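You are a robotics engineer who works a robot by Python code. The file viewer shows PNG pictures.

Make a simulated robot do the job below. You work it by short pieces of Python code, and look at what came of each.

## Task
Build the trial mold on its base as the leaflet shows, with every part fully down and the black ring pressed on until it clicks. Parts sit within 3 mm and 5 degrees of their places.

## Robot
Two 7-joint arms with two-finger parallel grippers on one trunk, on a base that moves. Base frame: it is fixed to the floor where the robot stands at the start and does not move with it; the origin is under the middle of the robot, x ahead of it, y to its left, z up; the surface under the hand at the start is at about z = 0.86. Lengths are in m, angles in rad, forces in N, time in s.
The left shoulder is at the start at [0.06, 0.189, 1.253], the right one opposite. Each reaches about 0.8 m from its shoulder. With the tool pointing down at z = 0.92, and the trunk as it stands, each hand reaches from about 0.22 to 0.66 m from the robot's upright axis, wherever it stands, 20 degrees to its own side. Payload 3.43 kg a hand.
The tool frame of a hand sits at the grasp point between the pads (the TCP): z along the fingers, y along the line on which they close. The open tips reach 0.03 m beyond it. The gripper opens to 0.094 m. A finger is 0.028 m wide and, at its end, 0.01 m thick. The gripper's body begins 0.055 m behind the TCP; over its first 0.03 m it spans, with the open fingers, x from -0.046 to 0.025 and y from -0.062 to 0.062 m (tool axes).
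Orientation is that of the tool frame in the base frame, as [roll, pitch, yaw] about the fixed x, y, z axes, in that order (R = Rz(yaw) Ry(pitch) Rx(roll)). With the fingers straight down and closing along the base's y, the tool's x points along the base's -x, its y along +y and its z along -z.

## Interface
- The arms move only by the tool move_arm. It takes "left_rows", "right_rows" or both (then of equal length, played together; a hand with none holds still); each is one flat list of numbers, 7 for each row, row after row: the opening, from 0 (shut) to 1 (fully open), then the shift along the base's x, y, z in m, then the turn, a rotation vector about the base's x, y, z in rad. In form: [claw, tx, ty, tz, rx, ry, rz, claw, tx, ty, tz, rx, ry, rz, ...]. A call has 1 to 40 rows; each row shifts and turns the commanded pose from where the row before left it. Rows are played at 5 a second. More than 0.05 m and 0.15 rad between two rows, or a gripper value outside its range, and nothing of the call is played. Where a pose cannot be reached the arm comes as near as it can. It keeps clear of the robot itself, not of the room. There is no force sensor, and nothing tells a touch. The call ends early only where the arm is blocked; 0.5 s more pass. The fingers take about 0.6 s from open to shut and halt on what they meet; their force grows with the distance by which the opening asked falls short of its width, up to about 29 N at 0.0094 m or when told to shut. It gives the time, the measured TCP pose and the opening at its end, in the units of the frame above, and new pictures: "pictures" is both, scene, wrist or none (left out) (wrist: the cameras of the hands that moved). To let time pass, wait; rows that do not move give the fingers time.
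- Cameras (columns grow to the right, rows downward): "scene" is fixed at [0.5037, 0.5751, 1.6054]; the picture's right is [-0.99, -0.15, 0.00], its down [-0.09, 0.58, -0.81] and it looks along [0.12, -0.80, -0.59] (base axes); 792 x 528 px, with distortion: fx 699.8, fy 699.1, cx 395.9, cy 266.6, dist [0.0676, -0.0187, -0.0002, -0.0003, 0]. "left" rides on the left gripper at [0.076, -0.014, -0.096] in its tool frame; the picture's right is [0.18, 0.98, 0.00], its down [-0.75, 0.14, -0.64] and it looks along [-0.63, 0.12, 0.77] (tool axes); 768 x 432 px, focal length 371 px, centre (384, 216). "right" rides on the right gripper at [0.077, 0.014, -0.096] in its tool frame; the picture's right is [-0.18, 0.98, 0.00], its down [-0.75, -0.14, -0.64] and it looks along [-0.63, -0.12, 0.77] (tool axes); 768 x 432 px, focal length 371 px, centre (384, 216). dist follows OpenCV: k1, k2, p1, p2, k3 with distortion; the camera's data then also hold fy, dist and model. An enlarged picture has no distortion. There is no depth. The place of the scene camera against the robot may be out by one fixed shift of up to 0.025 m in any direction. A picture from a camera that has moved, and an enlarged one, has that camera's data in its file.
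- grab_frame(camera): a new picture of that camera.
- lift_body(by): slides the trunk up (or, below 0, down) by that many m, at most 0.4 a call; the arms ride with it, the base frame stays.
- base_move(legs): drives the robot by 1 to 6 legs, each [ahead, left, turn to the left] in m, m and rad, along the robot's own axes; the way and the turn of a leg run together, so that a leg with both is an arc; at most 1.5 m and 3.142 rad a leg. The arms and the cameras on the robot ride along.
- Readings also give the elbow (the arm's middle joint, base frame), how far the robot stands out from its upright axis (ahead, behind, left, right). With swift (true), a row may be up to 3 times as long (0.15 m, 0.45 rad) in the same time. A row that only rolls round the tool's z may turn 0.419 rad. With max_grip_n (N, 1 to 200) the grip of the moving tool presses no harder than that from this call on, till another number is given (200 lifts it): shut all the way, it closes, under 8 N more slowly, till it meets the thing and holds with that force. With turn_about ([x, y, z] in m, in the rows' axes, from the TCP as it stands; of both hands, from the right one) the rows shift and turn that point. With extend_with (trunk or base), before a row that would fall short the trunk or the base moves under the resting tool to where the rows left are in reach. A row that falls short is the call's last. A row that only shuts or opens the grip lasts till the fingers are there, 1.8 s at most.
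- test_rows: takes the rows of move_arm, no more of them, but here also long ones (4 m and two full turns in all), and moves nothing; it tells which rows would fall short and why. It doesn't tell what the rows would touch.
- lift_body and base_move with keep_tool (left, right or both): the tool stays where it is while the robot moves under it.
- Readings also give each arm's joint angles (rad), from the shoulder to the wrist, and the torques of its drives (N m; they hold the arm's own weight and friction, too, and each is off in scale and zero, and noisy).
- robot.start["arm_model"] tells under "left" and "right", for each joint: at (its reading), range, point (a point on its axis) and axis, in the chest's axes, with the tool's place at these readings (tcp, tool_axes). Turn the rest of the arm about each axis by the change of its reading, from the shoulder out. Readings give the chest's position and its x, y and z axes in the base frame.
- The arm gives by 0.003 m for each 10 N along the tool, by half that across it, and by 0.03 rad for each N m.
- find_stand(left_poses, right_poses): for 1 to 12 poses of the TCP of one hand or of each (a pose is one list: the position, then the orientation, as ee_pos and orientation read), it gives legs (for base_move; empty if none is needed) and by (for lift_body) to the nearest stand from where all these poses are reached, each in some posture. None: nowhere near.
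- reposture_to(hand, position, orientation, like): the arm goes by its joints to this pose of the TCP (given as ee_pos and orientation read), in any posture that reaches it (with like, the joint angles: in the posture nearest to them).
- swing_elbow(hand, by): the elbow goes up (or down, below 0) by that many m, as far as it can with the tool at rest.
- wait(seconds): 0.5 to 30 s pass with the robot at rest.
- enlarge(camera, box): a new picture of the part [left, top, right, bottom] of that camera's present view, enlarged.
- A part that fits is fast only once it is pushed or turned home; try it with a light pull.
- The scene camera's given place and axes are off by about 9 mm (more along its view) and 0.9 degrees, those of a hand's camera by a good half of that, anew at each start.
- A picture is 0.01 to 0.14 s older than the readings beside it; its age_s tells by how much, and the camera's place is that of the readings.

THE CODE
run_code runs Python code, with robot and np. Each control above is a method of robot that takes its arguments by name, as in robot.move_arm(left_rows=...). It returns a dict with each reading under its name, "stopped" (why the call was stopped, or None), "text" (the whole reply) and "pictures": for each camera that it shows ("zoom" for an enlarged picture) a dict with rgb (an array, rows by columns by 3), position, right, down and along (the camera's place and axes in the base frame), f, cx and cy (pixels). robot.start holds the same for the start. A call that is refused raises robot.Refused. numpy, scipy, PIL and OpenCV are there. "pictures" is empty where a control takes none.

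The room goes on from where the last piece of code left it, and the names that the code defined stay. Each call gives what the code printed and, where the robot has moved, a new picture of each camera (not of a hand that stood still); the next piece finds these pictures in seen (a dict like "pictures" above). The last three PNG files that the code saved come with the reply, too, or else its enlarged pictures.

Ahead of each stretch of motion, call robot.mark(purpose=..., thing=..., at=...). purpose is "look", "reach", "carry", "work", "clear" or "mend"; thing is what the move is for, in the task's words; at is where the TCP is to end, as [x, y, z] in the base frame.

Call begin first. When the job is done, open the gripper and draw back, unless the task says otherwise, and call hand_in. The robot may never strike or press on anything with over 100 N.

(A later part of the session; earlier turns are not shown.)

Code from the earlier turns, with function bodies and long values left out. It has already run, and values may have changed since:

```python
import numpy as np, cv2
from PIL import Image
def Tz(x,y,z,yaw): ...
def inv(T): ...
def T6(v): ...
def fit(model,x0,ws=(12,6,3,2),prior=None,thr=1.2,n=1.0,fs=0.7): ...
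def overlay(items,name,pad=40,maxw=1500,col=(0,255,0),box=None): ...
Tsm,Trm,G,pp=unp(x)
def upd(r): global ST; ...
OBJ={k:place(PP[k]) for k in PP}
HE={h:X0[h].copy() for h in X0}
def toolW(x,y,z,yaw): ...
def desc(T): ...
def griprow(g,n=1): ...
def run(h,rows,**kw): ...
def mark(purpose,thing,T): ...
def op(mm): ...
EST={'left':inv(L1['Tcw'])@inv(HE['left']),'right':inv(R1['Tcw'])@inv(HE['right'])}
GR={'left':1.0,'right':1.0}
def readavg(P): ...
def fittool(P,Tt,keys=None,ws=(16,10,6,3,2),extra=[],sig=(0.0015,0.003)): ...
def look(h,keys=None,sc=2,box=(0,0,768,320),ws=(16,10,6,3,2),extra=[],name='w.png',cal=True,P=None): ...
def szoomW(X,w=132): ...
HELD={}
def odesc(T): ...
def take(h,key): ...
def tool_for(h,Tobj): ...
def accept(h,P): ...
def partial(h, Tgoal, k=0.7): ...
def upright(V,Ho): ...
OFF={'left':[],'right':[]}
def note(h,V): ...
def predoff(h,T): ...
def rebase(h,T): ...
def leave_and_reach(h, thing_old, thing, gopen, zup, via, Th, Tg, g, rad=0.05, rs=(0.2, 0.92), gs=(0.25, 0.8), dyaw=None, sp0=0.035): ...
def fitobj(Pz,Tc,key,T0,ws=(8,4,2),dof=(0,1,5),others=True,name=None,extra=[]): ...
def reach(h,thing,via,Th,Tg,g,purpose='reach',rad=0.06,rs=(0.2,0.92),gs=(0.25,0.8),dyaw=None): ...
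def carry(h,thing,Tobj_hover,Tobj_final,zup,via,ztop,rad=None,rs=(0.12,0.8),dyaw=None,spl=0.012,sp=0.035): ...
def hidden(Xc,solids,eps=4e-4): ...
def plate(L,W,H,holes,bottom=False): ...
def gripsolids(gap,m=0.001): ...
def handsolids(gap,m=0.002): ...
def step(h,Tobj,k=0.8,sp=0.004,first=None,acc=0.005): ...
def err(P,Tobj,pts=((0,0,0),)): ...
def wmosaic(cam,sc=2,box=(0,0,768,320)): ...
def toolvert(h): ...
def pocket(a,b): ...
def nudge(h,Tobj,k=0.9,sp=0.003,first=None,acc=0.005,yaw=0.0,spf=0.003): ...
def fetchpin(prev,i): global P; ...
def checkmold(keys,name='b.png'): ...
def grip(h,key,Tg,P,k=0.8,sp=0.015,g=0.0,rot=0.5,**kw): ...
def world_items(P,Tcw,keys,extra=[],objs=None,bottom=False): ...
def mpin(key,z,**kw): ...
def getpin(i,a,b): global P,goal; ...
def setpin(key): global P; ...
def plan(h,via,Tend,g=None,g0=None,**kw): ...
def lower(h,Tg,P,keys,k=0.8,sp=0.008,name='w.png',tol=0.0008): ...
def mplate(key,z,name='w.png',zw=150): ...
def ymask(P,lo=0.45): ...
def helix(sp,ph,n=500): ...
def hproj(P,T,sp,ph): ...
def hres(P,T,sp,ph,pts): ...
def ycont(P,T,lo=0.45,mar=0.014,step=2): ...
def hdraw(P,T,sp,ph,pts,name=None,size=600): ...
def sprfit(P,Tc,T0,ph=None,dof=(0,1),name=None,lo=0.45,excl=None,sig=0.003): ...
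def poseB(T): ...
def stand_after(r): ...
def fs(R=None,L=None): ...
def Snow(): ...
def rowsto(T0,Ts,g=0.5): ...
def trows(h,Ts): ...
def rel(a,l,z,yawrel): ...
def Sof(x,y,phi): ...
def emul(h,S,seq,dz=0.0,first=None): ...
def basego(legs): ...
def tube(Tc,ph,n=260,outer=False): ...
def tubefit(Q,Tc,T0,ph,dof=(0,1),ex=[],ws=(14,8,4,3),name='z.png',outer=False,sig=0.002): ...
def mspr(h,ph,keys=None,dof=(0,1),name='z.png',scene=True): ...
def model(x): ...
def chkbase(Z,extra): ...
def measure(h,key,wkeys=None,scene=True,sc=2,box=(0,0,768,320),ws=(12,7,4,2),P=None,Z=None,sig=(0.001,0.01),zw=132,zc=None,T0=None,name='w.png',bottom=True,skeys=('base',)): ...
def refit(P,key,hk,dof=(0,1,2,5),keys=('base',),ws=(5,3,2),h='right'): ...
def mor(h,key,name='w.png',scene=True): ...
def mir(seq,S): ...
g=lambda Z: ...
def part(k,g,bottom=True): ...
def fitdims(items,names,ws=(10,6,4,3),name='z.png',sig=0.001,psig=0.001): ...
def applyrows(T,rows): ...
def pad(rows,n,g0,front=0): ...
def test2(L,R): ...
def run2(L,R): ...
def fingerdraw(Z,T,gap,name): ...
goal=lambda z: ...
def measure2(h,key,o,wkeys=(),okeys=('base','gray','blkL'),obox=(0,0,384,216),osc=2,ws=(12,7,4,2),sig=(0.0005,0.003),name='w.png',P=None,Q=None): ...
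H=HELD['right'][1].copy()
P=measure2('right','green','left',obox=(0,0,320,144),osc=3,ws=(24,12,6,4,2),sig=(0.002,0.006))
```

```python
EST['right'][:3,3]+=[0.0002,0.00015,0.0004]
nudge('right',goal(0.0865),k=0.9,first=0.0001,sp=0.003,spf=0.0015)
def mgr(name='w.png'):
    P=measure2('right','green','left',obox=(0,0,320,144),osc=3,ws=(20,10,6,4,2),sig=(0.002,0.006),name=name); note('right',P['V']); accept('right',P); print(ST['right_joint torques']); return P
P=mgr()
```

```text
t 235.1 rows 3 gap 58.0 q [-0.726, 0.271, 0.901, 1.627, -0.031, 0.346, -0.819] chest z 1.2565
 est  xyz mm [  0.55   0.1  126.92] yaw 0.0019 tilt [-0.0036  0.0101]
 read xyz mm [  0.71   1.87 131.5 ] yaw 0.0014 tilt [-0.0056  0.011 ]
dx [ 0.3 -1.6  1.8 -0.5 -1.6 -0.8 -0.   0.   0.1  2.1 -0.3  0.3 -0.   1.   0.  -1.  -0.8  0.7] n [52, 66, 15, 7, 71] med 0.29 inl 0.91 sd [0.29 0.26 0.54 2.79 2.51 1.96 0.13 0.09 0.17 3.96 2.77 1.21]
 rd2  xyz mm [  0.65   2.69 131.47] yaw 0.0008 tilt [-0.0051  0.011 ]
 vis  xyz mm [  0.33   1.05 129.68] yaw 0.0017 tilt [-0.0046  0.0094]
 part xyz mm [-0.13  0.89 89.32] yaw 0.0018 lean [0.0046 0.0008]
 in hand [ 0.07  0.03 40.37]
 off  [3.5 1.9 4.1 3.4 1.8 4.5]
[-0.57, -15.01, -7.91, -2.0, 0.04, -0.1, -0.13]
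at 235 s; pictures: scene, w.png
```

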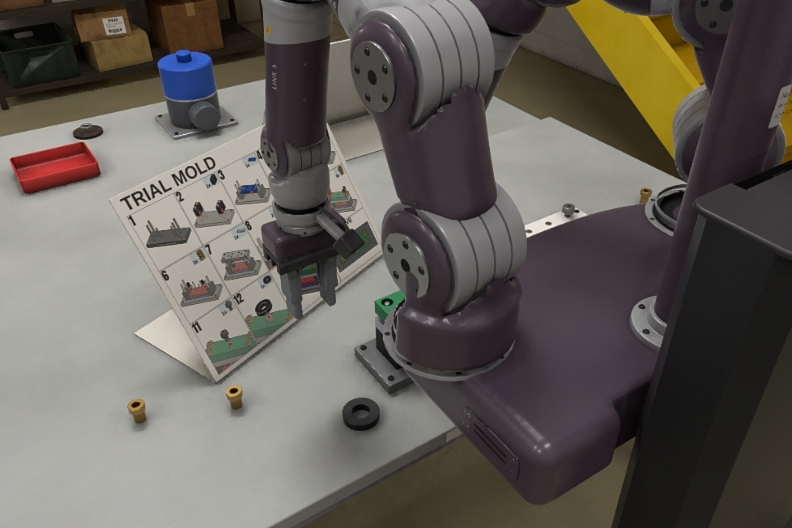

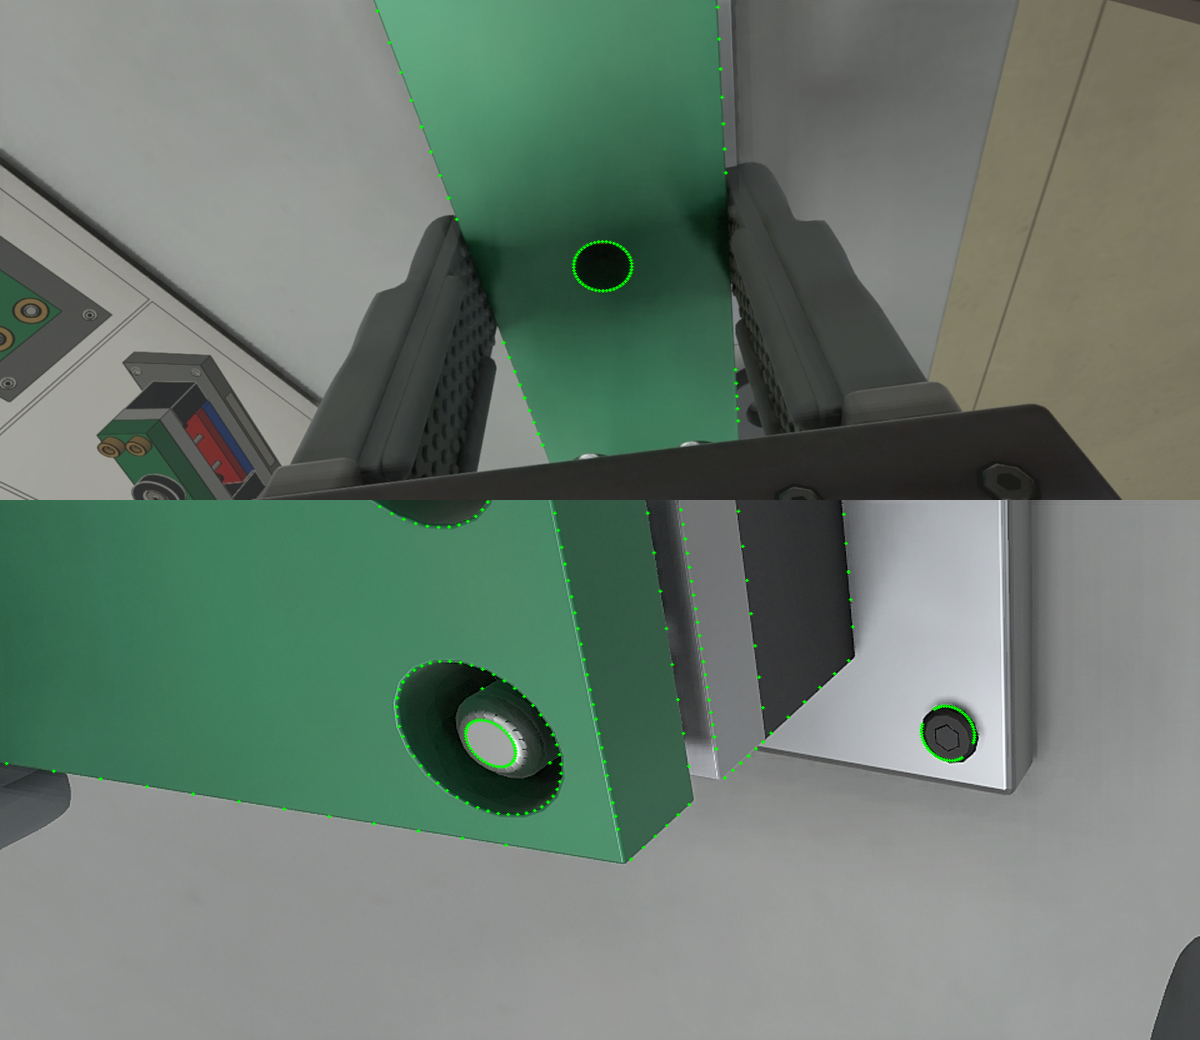

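```python
Q2=wmosaic('right',6,(350,250,478,322)); Z=szoomW((0.08,0,0.09),70)
V=P['V']; T=V@P['Ho']; C=inv(V@HE['right'])
a=overlay([(Q2,C@T,part('green',G)[0],[]),(Q2,C@OBJ['base'],[p for p in part('base',G)[0] if p[0]=='c' and p[3]>0.1],[])],None,box=(0,0,768,432),maxw=1200)
b=overlay([(Z,Tsm@T,part('green',G)[0],[(Tsm@T,s) for s in part('green',G)[1]]),(Z,Tsm@OBJ['gray'],part('gray',G)[0],[(Tsm@T,s) for s in part('green',G)[1]]+[(Tsm@OBJ['gray'],s) for s in part('gray',G)[1]]),(Z,Tsm,[p for p in part('base',G)[0] if p[0]=='c'],[])],None,box=(0,0,792,524),maxw=1200)
Image.fromarray(a).save('z.png'); Image.fromarray(b).save('b.png'); print(part('base',G)[0])
```

```text
[('y', -0.074, -0.016, 0.005, 0.022, 0.103), ('c', -0.074, -0.016, 0.018, 0.005, 'near'), ('c', -0.074, -0.016, 0.109, 0.0027500000000000003, 'all'), ('c', -0.104, -0.039, 0.018, 0.0043, 'near'), ('c', -0.104, -0.039, 0.0213, 0.0043, 'far'), ('y', -0.074, 0.016, 0.005, 0.022, 0.103), ('c', -0.074, 0.016, 0.018, 0.005, 'near'), ('c', -0.074, 0.016, 0.109, 0.0027500000000000003, 'all'), ('c', -0.104, 0.039, 0.018, 0.0043, 'near'), ('c', -0.104, 0.039, 0.0213, 0.0043, 'far'), ('y', -0.044, 0, 0.004, 0.022, 0.0692), ('c', -0.044, 0, 0.018, 0.004, 'near'), ('c', -0.044, 0, 0.0752, 0.0022, 'all'), ('y', 0.074, -0.016, 0.005, 0.022, 0.103), ('c', 0.074, -0.016, 0.018, 0.005, 'near'), ('c', 0.074, -0.016, 0.109, 0.0027500000000000003, 'all'), ('c', 0.104, -0.039, 0.018, 0.0043, 'near'), ('c', 0.104, -0.039, 0.0213, 0.0043, 'far'), ('y', 0.074, 0.016, 0.005, 0.022, 0.103), ('c', 0.074, 0.016, 0.018, 0.005, 'near'), ('c', 0.074, 0.016, 0.109, 0.0027500000000000003, 'all'), ('c', 0.104, 0.039, 0.018, 0.0043, 'near'), ('c', 0.104, 0.039, 0.0213, 0.0043, 'far'), ('y', 0.044, 0, 0.004, 0.022, 0.0692), ('c', 0.044, 0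, 0.018, 0.004, 'near'), ('c', 0.044, 0, 0.0752, 0.0022, 'all')]
at 235 s; pictures: z.png, b.png
```

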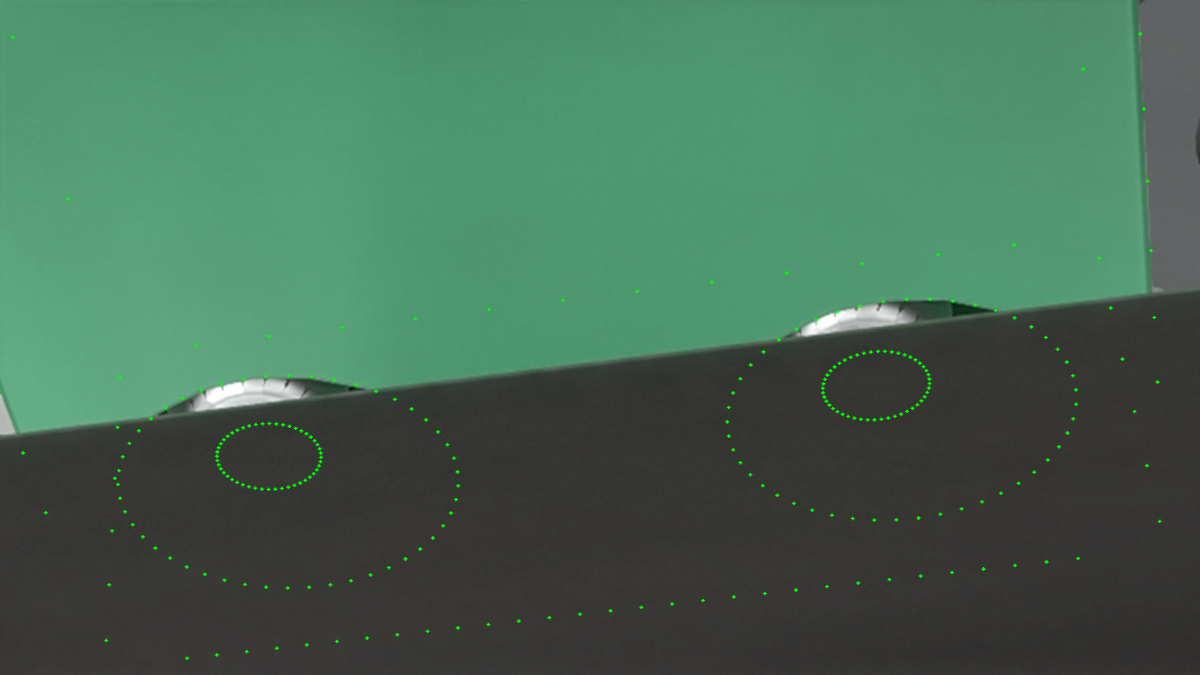

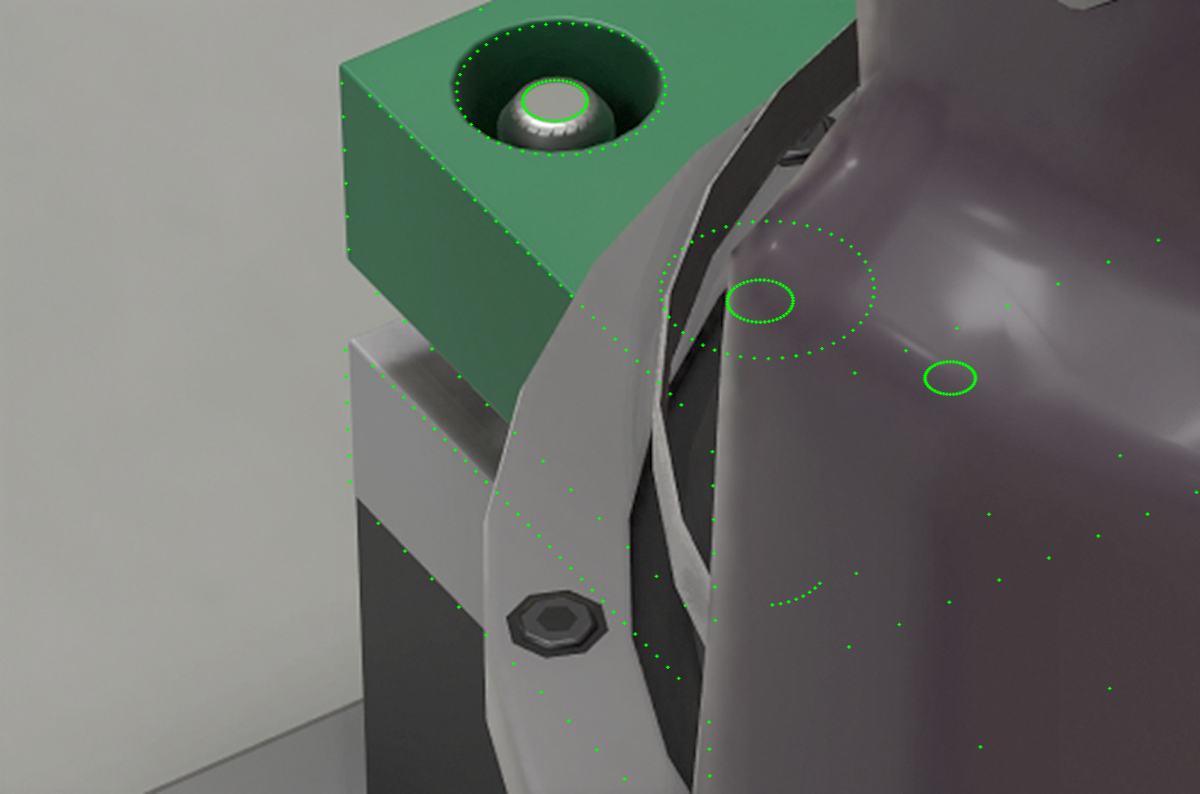

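```python
BIAS=np.array([0.00078,0.00055,0.00132])
def mgr(name='w.png'):
    P=measure2('right','green','left',obox=(0,0,320,144),osc=3,ws=(20,10,6,4,2),sig=(0.002,0.006),name=name); P['V'][:3,3]+=BIAS; note('right',P['V']); accept('right',P)
    print('TRUE',odesc(P['V']@P['Ho']),ST['right_joint torques']); return P
OFF['right']=OFF['right'][:-3]
Te=EST['right'].copy(); Te[:3,3]+=[-0.0007,-0.0012,0.0027]
run('right',plan('right',[],Te,speeds=[0.002],acc=0.002))
P=mgr()
```

```text
t 235.9 rows 2 gap 58.0 q [-0.717, 0.271, 0.901, 1.628, -0.031, 0.346, -0.826] chest z 1.2564
 est  xyz mm [ -0.37  -0.15 132.38] yaw 0.0017 tilt [-0.0046  0.0094]
 read xyz mm [  0.11   0.14 130.2 ] yaw 0.0014 tilt [-0.0036  0.011 ]
dx [ 0.6 -1.5  0.7  0.2 -1.  -0.9 -0.  -0.   0.   0.3  0.6 -0.2 -0.3  1.2  0.  -0.6 -1.1  1.2] n [52, 65, 20, 7, 72] med 0.31 inl 0.92 sd [0.29 0.26 0.53 2.79 2.49 1.93 0.13 0.09 0.17 3.94 2.71 1.18]
 rd2  xyz mm [ -1.05   1.12 130.36] yaw 0.0012 tilt [-0.0029  0.0103]
 vis  xyz mm [ -1.64  -0.43 129.63] yaw 0.0021 tilt [-0.0031  0.0093]
 part xyz mm [-2.11 -0.53 89.27] yaw 0.0020 lean [ 0.0051 -0.0009]
 in hand [ 0.1   0.03 40.36]
 off  [3.  2.1 2.7 4.8 1.7 4.9]
TRUE xyz mm [-1.33  0.02 90.59] yaw 0.0020 lean [ 0.0051 -0.0009] [-1.04, -16.42, -8.53, -2.28, -0.13, 0.02, -0.03]
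at 236 s; pictures: scene, w.png
```

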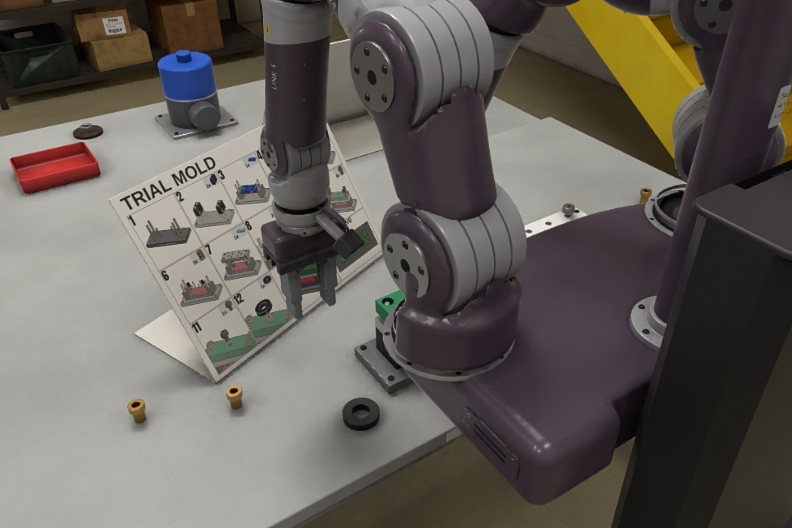

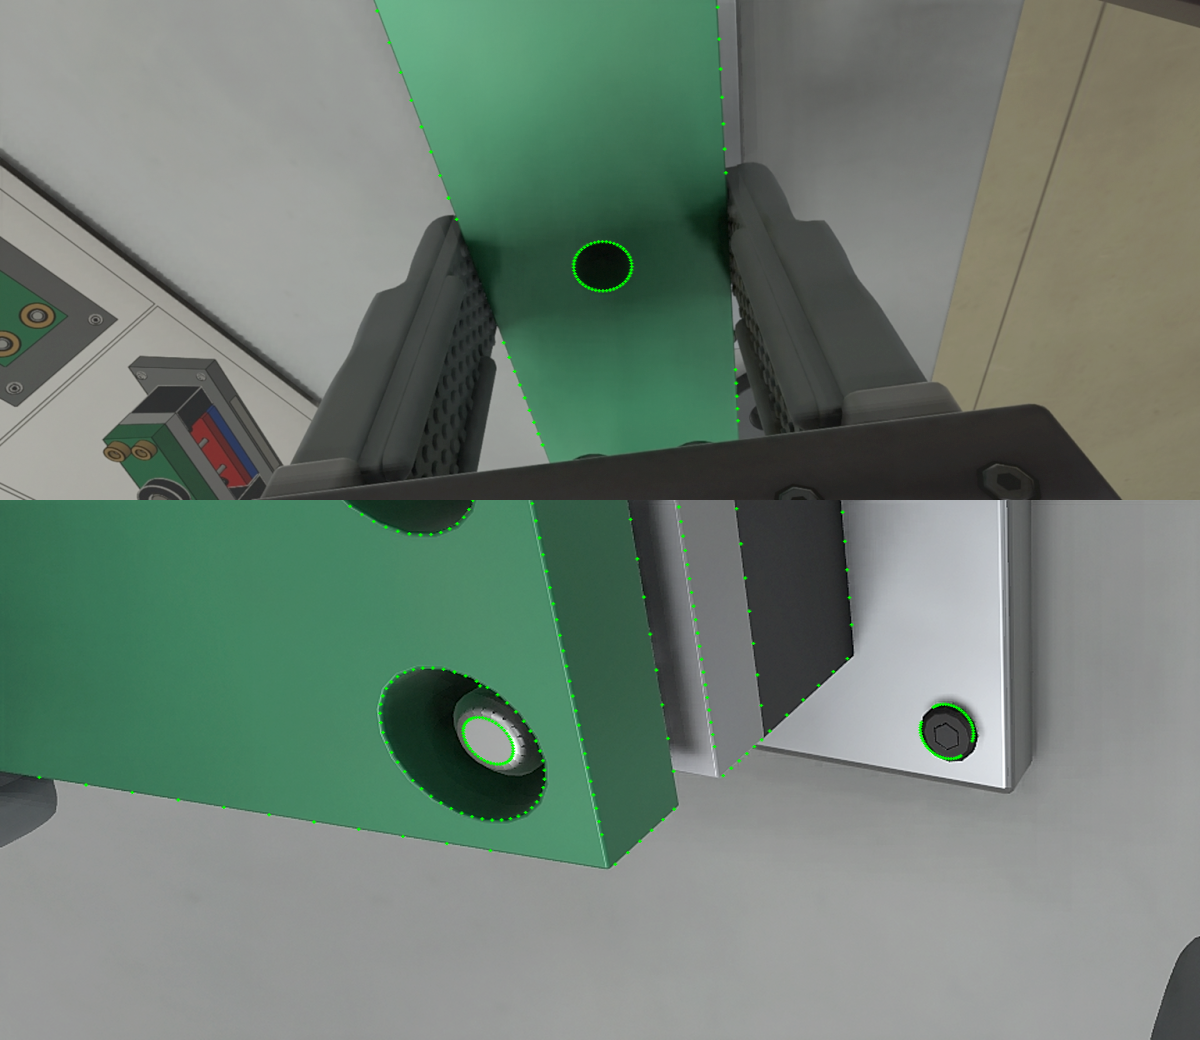

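```python
Te=EST['right'].copy(); e=Te[:3,3].copy(); Te[:3,3]+=[0.0010,-0.0002,-0.006]
run('right',plan('right',[e+[0.0010,-0.0002,-0.001]],Te,speeds=[0.0015,0.0025],acc=0.003,rad=0.0005))
P=mgr()
```

```text
t 236.7 rows 3 gap 58.0 q [-0.723, 0.288, 0.904, 1.616, -0.035, 0.337, -0.819] chest z 1.2565
 est  xyz mm [  0.14  -0.08 124.95] yaw 0.0021 tilt [-0.0031  0.0093]
 read xyz mm [  0.61  -0.04 126.5 ] yaw 0.0014 tilt [-0.0056  0.011 ]
dx [ 0.6 -1.   1.8 -0.3 -1.2 -0.7 -0.   0.   0.   0.8  0.3 -0.2 -0.1  1.1 -0.  -0.9 -1.   0.9] n [52, 67, 18, 7, 72] med 0.29 inl 0.88 sd [0.29 0.26 0.55 2.8  2.5  1.96 0.13 0.09 0.17 3.97 2.74 1.19]
 rd2  xyz mm [  0.6    0.61 126.13] yaw 0.0009 tilt [-0.0057  0.0102]
 vis  xyz mm [  0.01  -0.37 124.3 ] yaw 0.0016 tilt [-0.0053  0.0091]
 part xyz mm [-0.47 -0.55 83.94] yaw 0.0013 lean [0.0052 0.0005]
 in hand [ 0.11  0.04 40.36]
 off  [3.7 2.4 3.3 2.7 1.5 4.4]
TRUE xyz mm [ 0.31  0.   85.26] yaw 0.0013 lean [0.0052 0.0005] [-0.56, -16.89, -8.5, -2.32, -0.07, -0.01, -0.05]
at 237 s; pictures: scene, right, w.png
```

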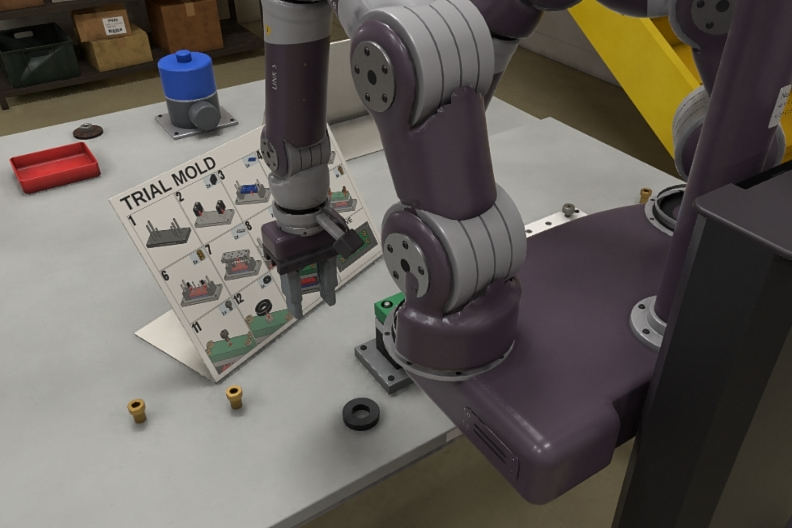

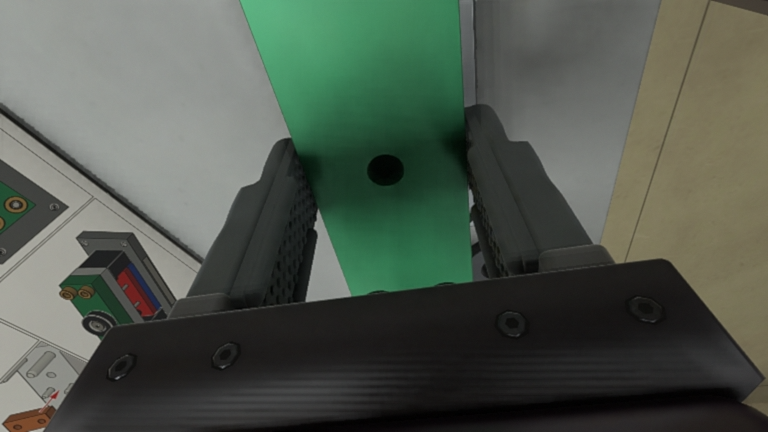

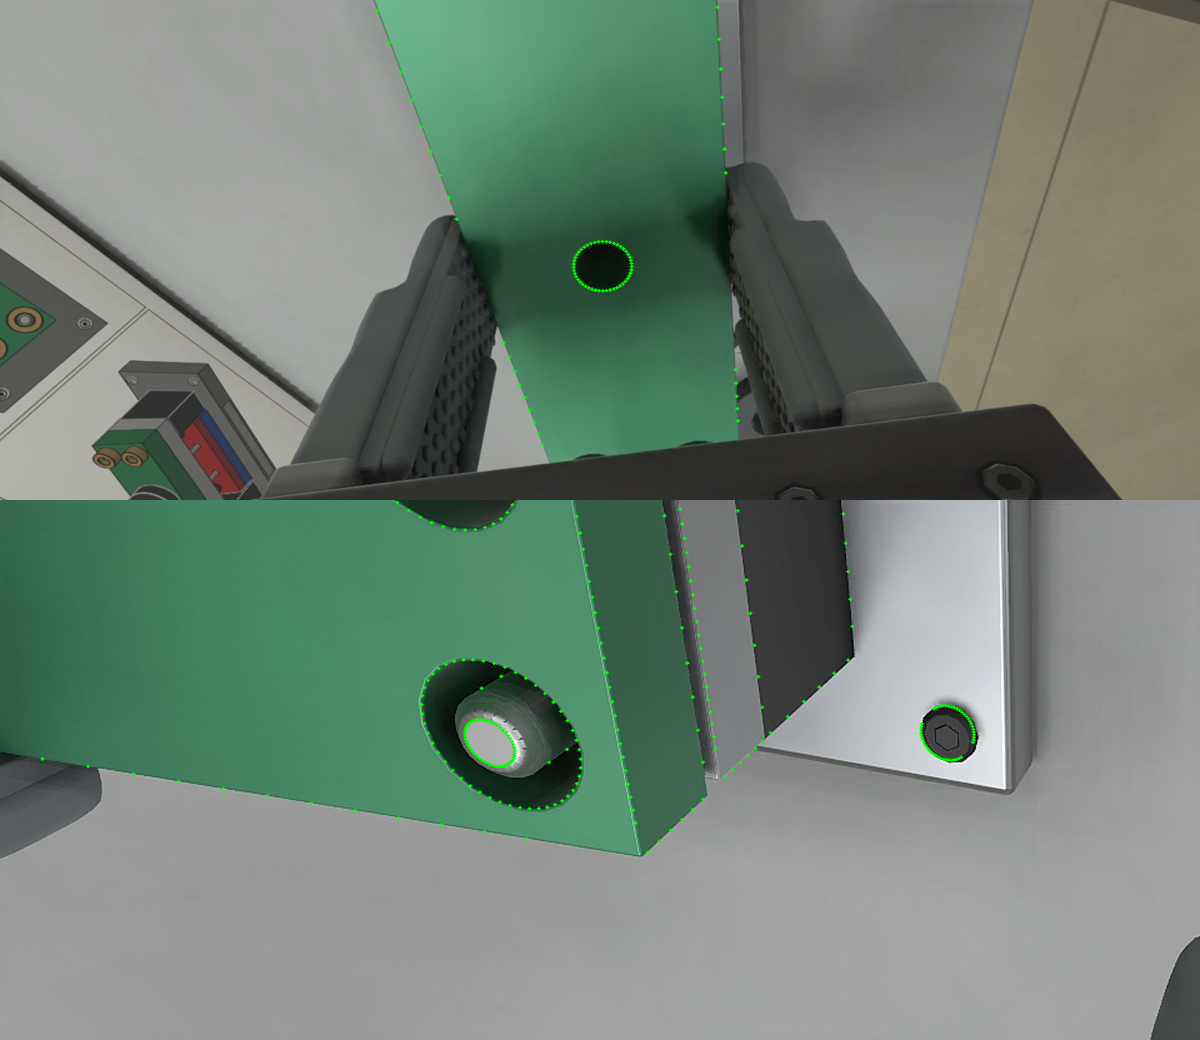

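```python
nudge('right',goal(0.0802),k=0.4,sp=0.003,acc=0.003)
P=mgr()
Z=szoomW((0.08,0,0.085),70); Image.fromarray((255*(Z['rgb']/255.)**0.7).astype(np.uint8)).save('b.png')
```

```text
t 237.4 rows 2 gap 58.0 q [-0.719, 0.302, 0.908, 1.607, -0.026, 0.328, -0.831] chest z 1.2565
 est  xyz mm [  0.66   0.18 120.56] yaw 0.0016 tilt [-0.0053  0.0091]
 read xyz mm [  0.14  -1.63 121.9 ] yaw 0.0044 tilt [-0.0046  0.009 ]
dx [-0.2 -0.4  1.8  0.  -1.  -0.1  0.  -0.   0.  -0.6 -0.4  0.2 -0.1  1.2 -0.  -0.9 -1.   1.1] n [52, 68, 20, 7, 67] med 0.34 inl 0.88 sd [0.31 0.27 0.56 2.82 2.58 1.97 0.13 0.09 0.17 4.1  2.8  1.13]
 rd2  xyz mm [ -0.13  -1.03 121.92] yaw 0.0029 tilt [-0.0037  0.0085]
 vis  xyz mm [  0.05  -1.39 120.09] yaw 0.0030 tilt [-0.0037  0.0075]
 part xyz mm [-0.36 -1.5  79.75] yaw 0.0029 lean [ 0.0031 -0.0005]
 in hand [ 0.11  0.04 40.35]
 off  [ 3.8  1.4  4.2  4.3 -0.1  5.8]
TRUE xyz mm [ 0.42 -0.95 81.07] yaw 0.0029 lean [ 0.0031 -0.0005] [0.32, -16.08, -8.38, -2.31, -0.07, -0.06, -0.07]
at 237 s; pictures: scene, right, w.png, b.png
```

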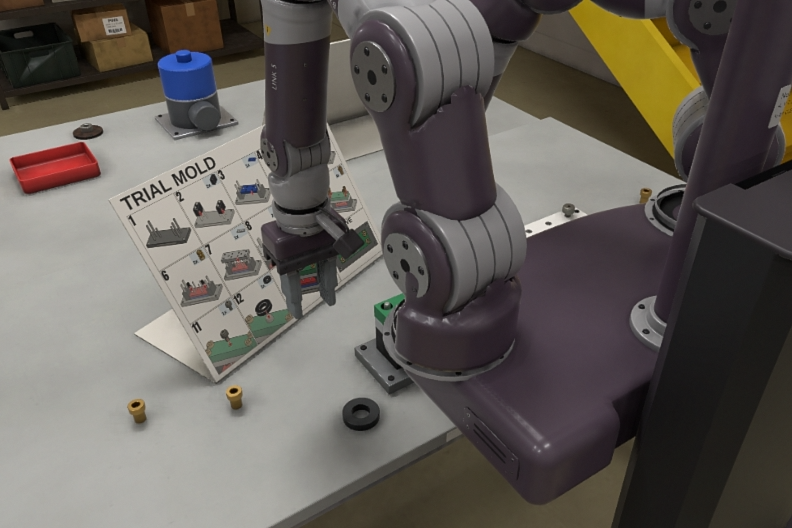

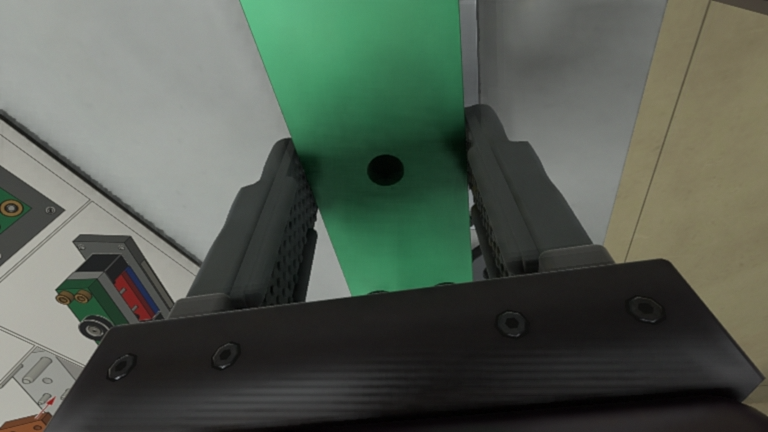

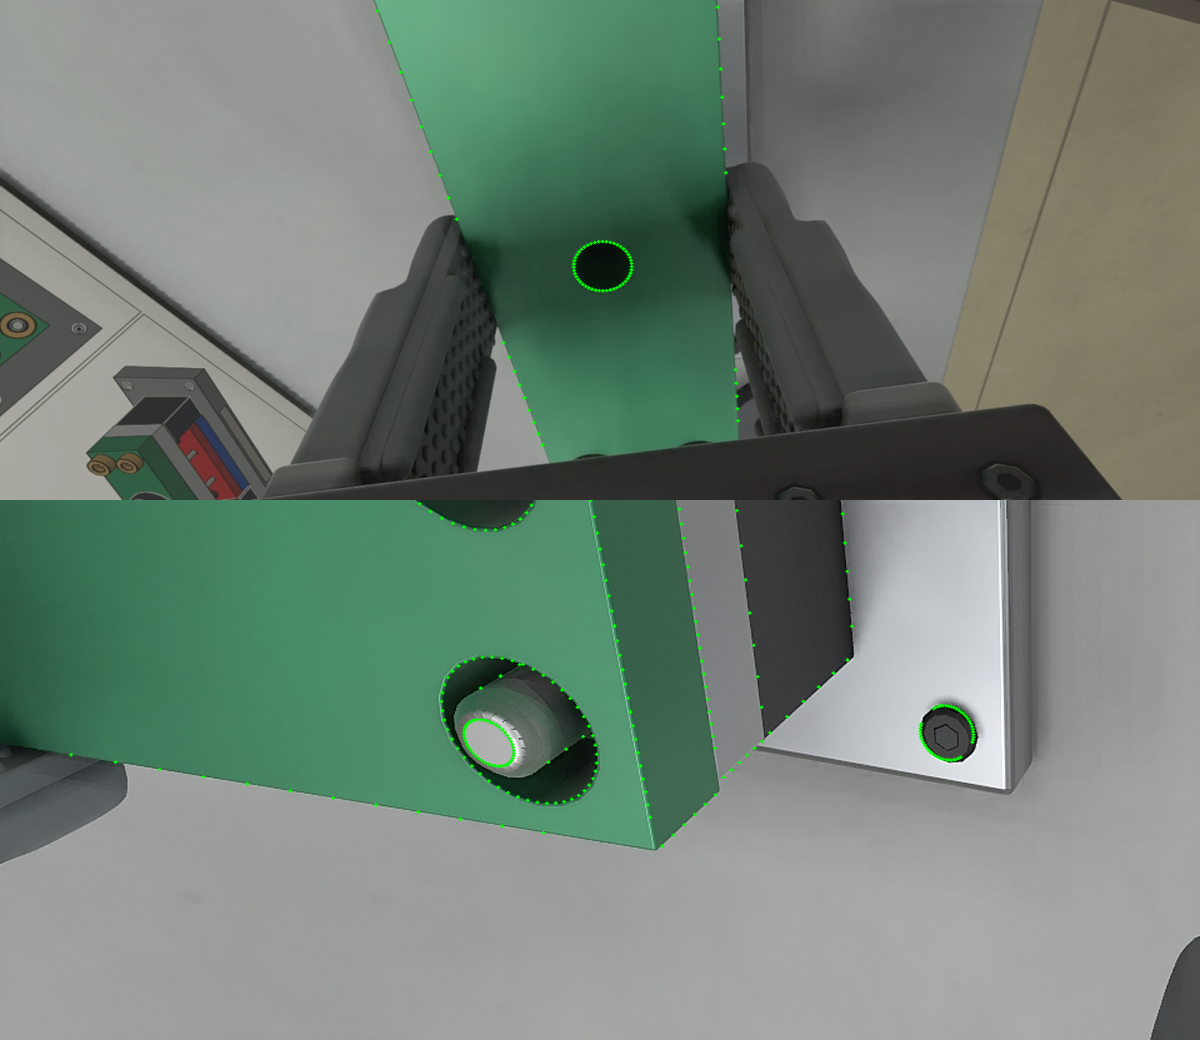

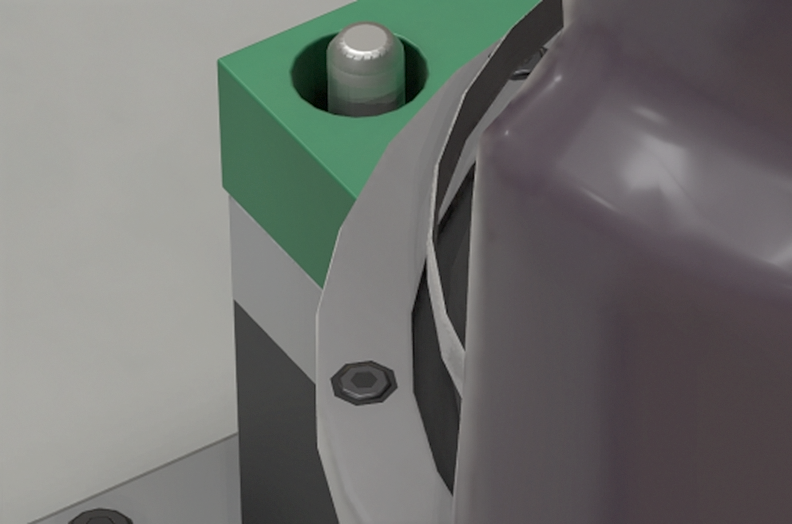

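```python
Te=EST['right'].copy(); Te[:3,3]+=[-0.0004,0.0009,0.0003]
run('right',plan('right',[],Te,speeds=[0.002],acc=0.002))
P=mgr()
Z=szoomW((0.08,0,0.085),70); Image.fromarray((255*(Z['rgb']/255.)**0.7).astype(np.uint8)).save('b.png')
```

```text
t 237.8 rows 1 gap 58.0 q [-0.717, 0.297, 0.911, 1.613, -0.023, 0.319, -0.833] chest z 1.2565
 est  xyz mm [  0.43   0.06 121.71] yaw 0.0030 tilt [-0.0037  0.0075]
 read xyz mm [  0.44  -0.69 121.3 ] yaw -0.0006 tilt [-0.0036  0.006 ]
dx [-0.  -1.   1.8 -0.1 -1.4 -0.5  0.   0.   0.   0.8 -1.6  0.1 -0.1  1.   0.1 -1.1 -0.8  0.7] n [52, 68, 18, 7, 64] med 0.28 inl 0.92 sd [0.31 0.27 0.56 2.84 2.6  2.   0.13 0.09 0.17 4.2  2.85 1.15]
 rd2  xyz mm [ -0.92   0.76 121.57] yaw -0.0004 tilt [-0.004   0.0065]
 vis  xyz mm [ -0.89  -0.24 119.74] yaw 0.0001 tilt [-0.0039  0.0051]
 part xyz mm [-1.2  -0.35 79.41] yaw 0.0001 lean [-0.0008 -0.0011]
 in hand [ 0.1   0.05 40.34]
 off  [ 3.3  1.6  3.5  4.  -2.5  2.9]
TRUE xyz mm [-0.42  0.2  80.73] yaw 0.0001 lean [-0.0008 -0.0011] [-0.39, -14.46, -7.88, -1.65, -0.18, 0.29, -0.11]
at 238 s; pictures: scene, w.png, b.png
```

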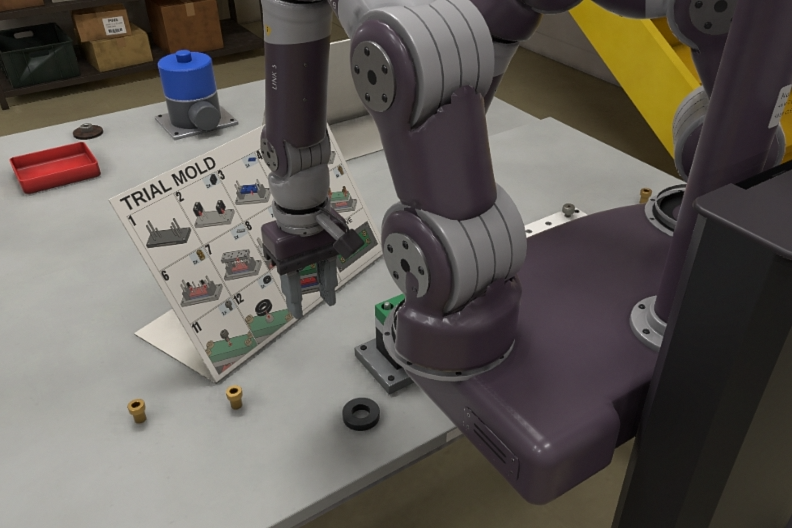

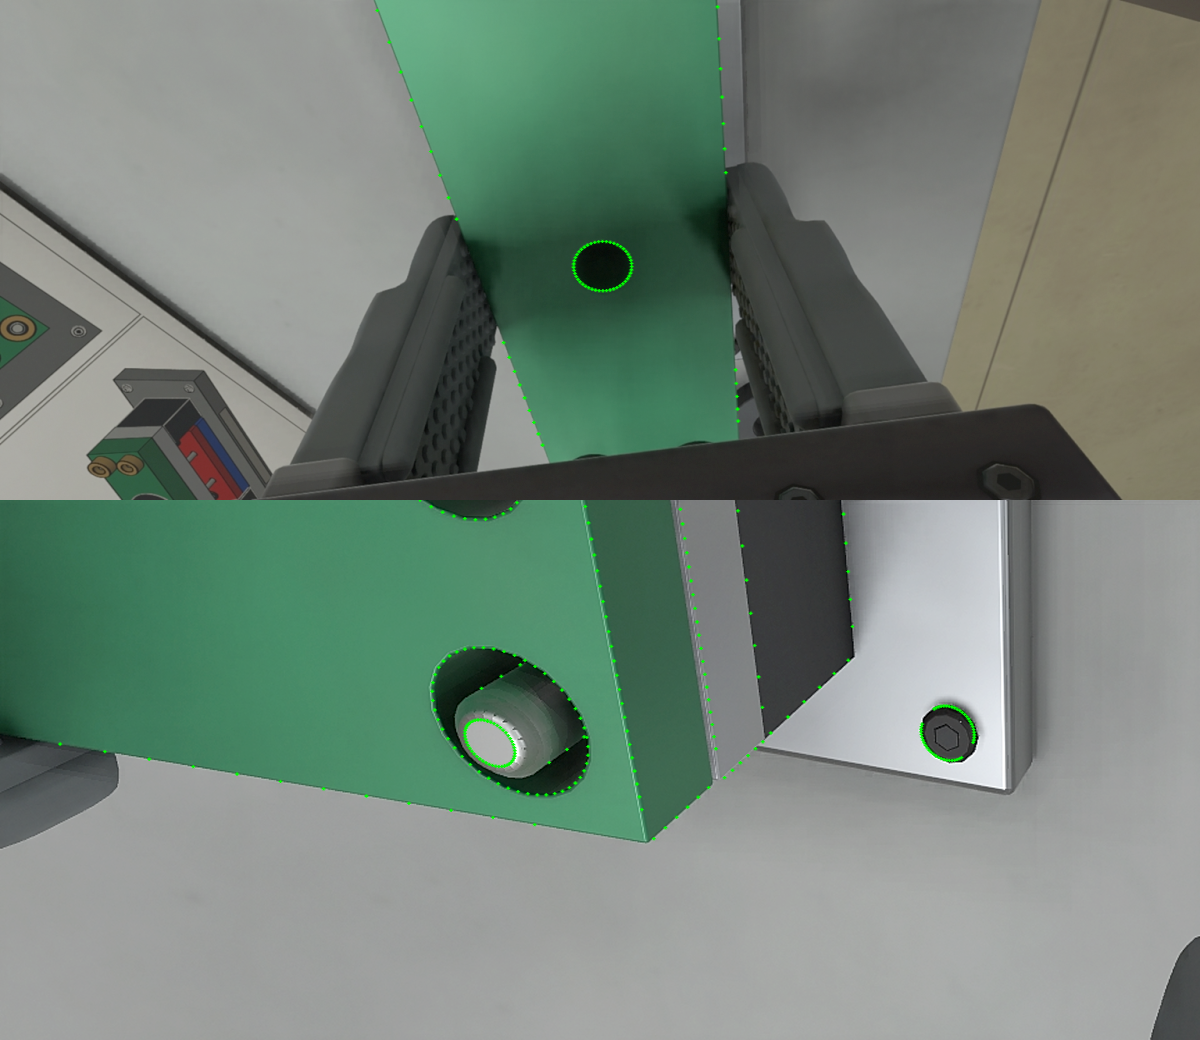

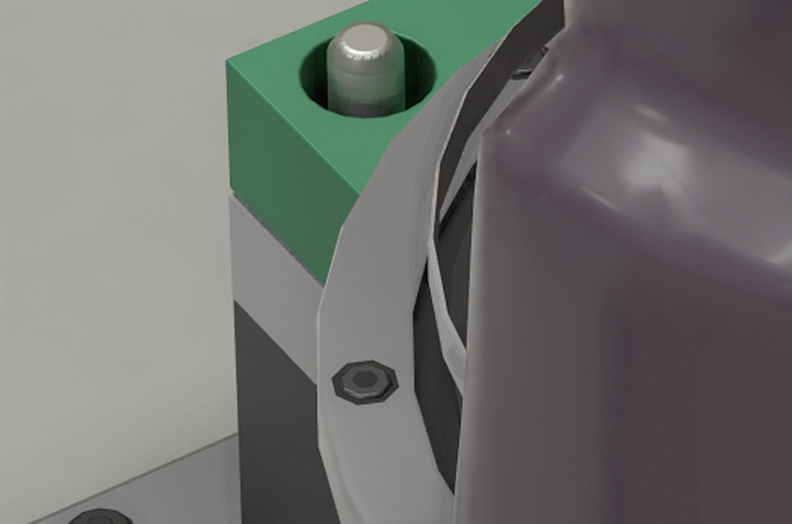

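```python
HELD.pop('right'); OBJ['green']=Tz(-0.0004,0.0002,0.0808,0)
q=-np.pi/2
def aimed(h,Th):
    E0=EST[h].copy(); E=rebase(h,Th); Te=Th.copy(); Te[:3,3]-=E[:3,3]-E0[:3,3]; Te[:3,:3]=E0[:3,:3]@E[:3,:3].T@Th[:3,:3]; return Te
def rows_reach(h,via,Th,g,g0=None,zup=None,rad=0.05,rs=(0.15,0.85),gs=(0.25,0.8),sp0=0.033,spl=0.016):
    e=EST[h][:3,3]; Te=aimed(h,Th); v=([(e[0],e[1],zup)] if zup else [])+via[:-1]+[(Te[0,3],Te[1,3],via[-1])]
    return plan(h,v,Te,g=g,g0=g0,rad=rad,rs=rs,gs=gs,speeds=[sp0 if zup else 0.045]+[0.045]*(len(v)-1)+[spl])
def rows_carry(h,Tobj,zup,via,ztop,rad,rs=(0.12,0.8),sp=0.035,spl=0.010):
    Th=tool_for(h,Tobj); e=EST[h][:3,3]; Te=aimed(h,Th); v=[(e[0],e[1],zup)]+via+[(Te[0,3],Te[1,3],ztop)]
    return plan(h,v,Te,rad=rad,rs=rs,speeds=[sp*0.7]+[sp]*(len(v)-1)+[spl],acc=0.010),Th
def both(L,R,gL,gR,lateL=False,lateR=False):
    n=max(len(L),len(R)); L=pad(L,n,gL,n-len(L) if lateL else 0); R=pad(R,n,gR,n-len(R) if lateR else 0); tx=test2(L,R); print(n,tx); assert tx.startswith('every row'); return L,R
bu=lambda k,z=0.052:toolW(*OBJ[k][:2,3],z,q)
ThR=bu('buR1'); ThL=bu('buL2')
R=rows_reach('right',[(-0.16,-0.12,0.175),0.10],ThR,op(40),g0=op(70),zup=0.17,rad=[0.02,0.08,0.03])
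L=rows_reach('left',[0.11],ThL,op(38),rad=0.03)
L,R=both(L,R,GR['left'],op(70),lateL=True)
mark('clear','green plate',toolW(0,0,0.17,0)); run('right',griprow(op(70)))
mark('reach','brass bushing',ThL); run2(L,R); EST['left']=ThL.copy(); EST['right']=ThR.copy()
PL=look('left',keys=['buL2','buL1'],cal=False,name='b.png'); note('left',PL['V']); accept('left',PL)
PR=look('right',keys=['buR1','rack'],cal=False); note('right',PR['V']); accept('right',PR)
Z=szoomW((0.08,0,0.085),70); Image.fromarray((255*(Z['rgb']/255.)**0.7).astype(np.uint8)).save('z.png')
```

```text
17 every row is in reach
t 238.6 rows 1 gap 69.6 q [-0.717, 0.302, 0.909, 1.609, -0.021, 0.323, -0.836] chest z 1.2565
 est  xyz mm [ -0.11   0.31 121.06] yaw 0.0001 tilt [-0.0039  0.0051]
 read xyz mm [ -0.88   0.08 120.6 ] yaw 0.0014 tilt [-0.0026  0.006 ]
left gap 38.2 [0.445, 0.81, 0.433, 1.82, 0.026, 0.082, -0.471]
 est  xyz mm [307.19 -53.56  50.58] yaw -1.5704 tilt [-0.0019 -0.002 ]
 read xyz mm [305.8  -54.34  52.3 ] yaw -1.5718 tilt [0.003  0.0036]
right gap 40.1 [0.005, 0.958, 0.592, 0.962, 0.005, 0.632, -0.012]
 est  xyz mm [-213.58 -230.13   53.34] yaw -1.5689 tilt [ 0.0008 -0.0033]
 read xyz mm [-215.69 -231.12   51.7 ] yaw -1.5678 tilt [ 0.003  -0.0036]
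t 243.1 stopped None
['buL2', 'buL1'] dx [0.9 0.9 0.2 1.2 1.6 1.7] n 203 med 0.25 inl 0.93 sd [0.11 0.04 0.18 1.19 1.53 0.63]
 rd2  xyz mm [306.08 -54.79  52.31] yaw -1.5711 tilt [0.0032 0.004 ]
 vis  xyz mm [307.03 -53.92  52.11] yaw -1.5728 tilt [0.0049 0.0052]
 off  [ 3.   2.6 -2.4  5.8  4.1 -1. ]
['buR1'] dx [ 1.1 -1.  -0.7  0.8  1.4  0. ] n 124 med 0.29 inl 0.94 sd [0.16 0.06 0.26 1.67 1.74 2.  ]
 rd2  xyz mm [-213.99 -231.34   52.18] yaw -1.5682 tilt [ 0.0029 -0.004 ]
 vis  xyz mm [-215.   -230.21   52.88] yaw -1.5682 tilt [ 0.0043 -0.0032]
 off  [ 1.9  1.6  3.1  1.  -4.   3.6]
at 243 s; pictures: scene, right, left, b.png, w.png, z.png
```

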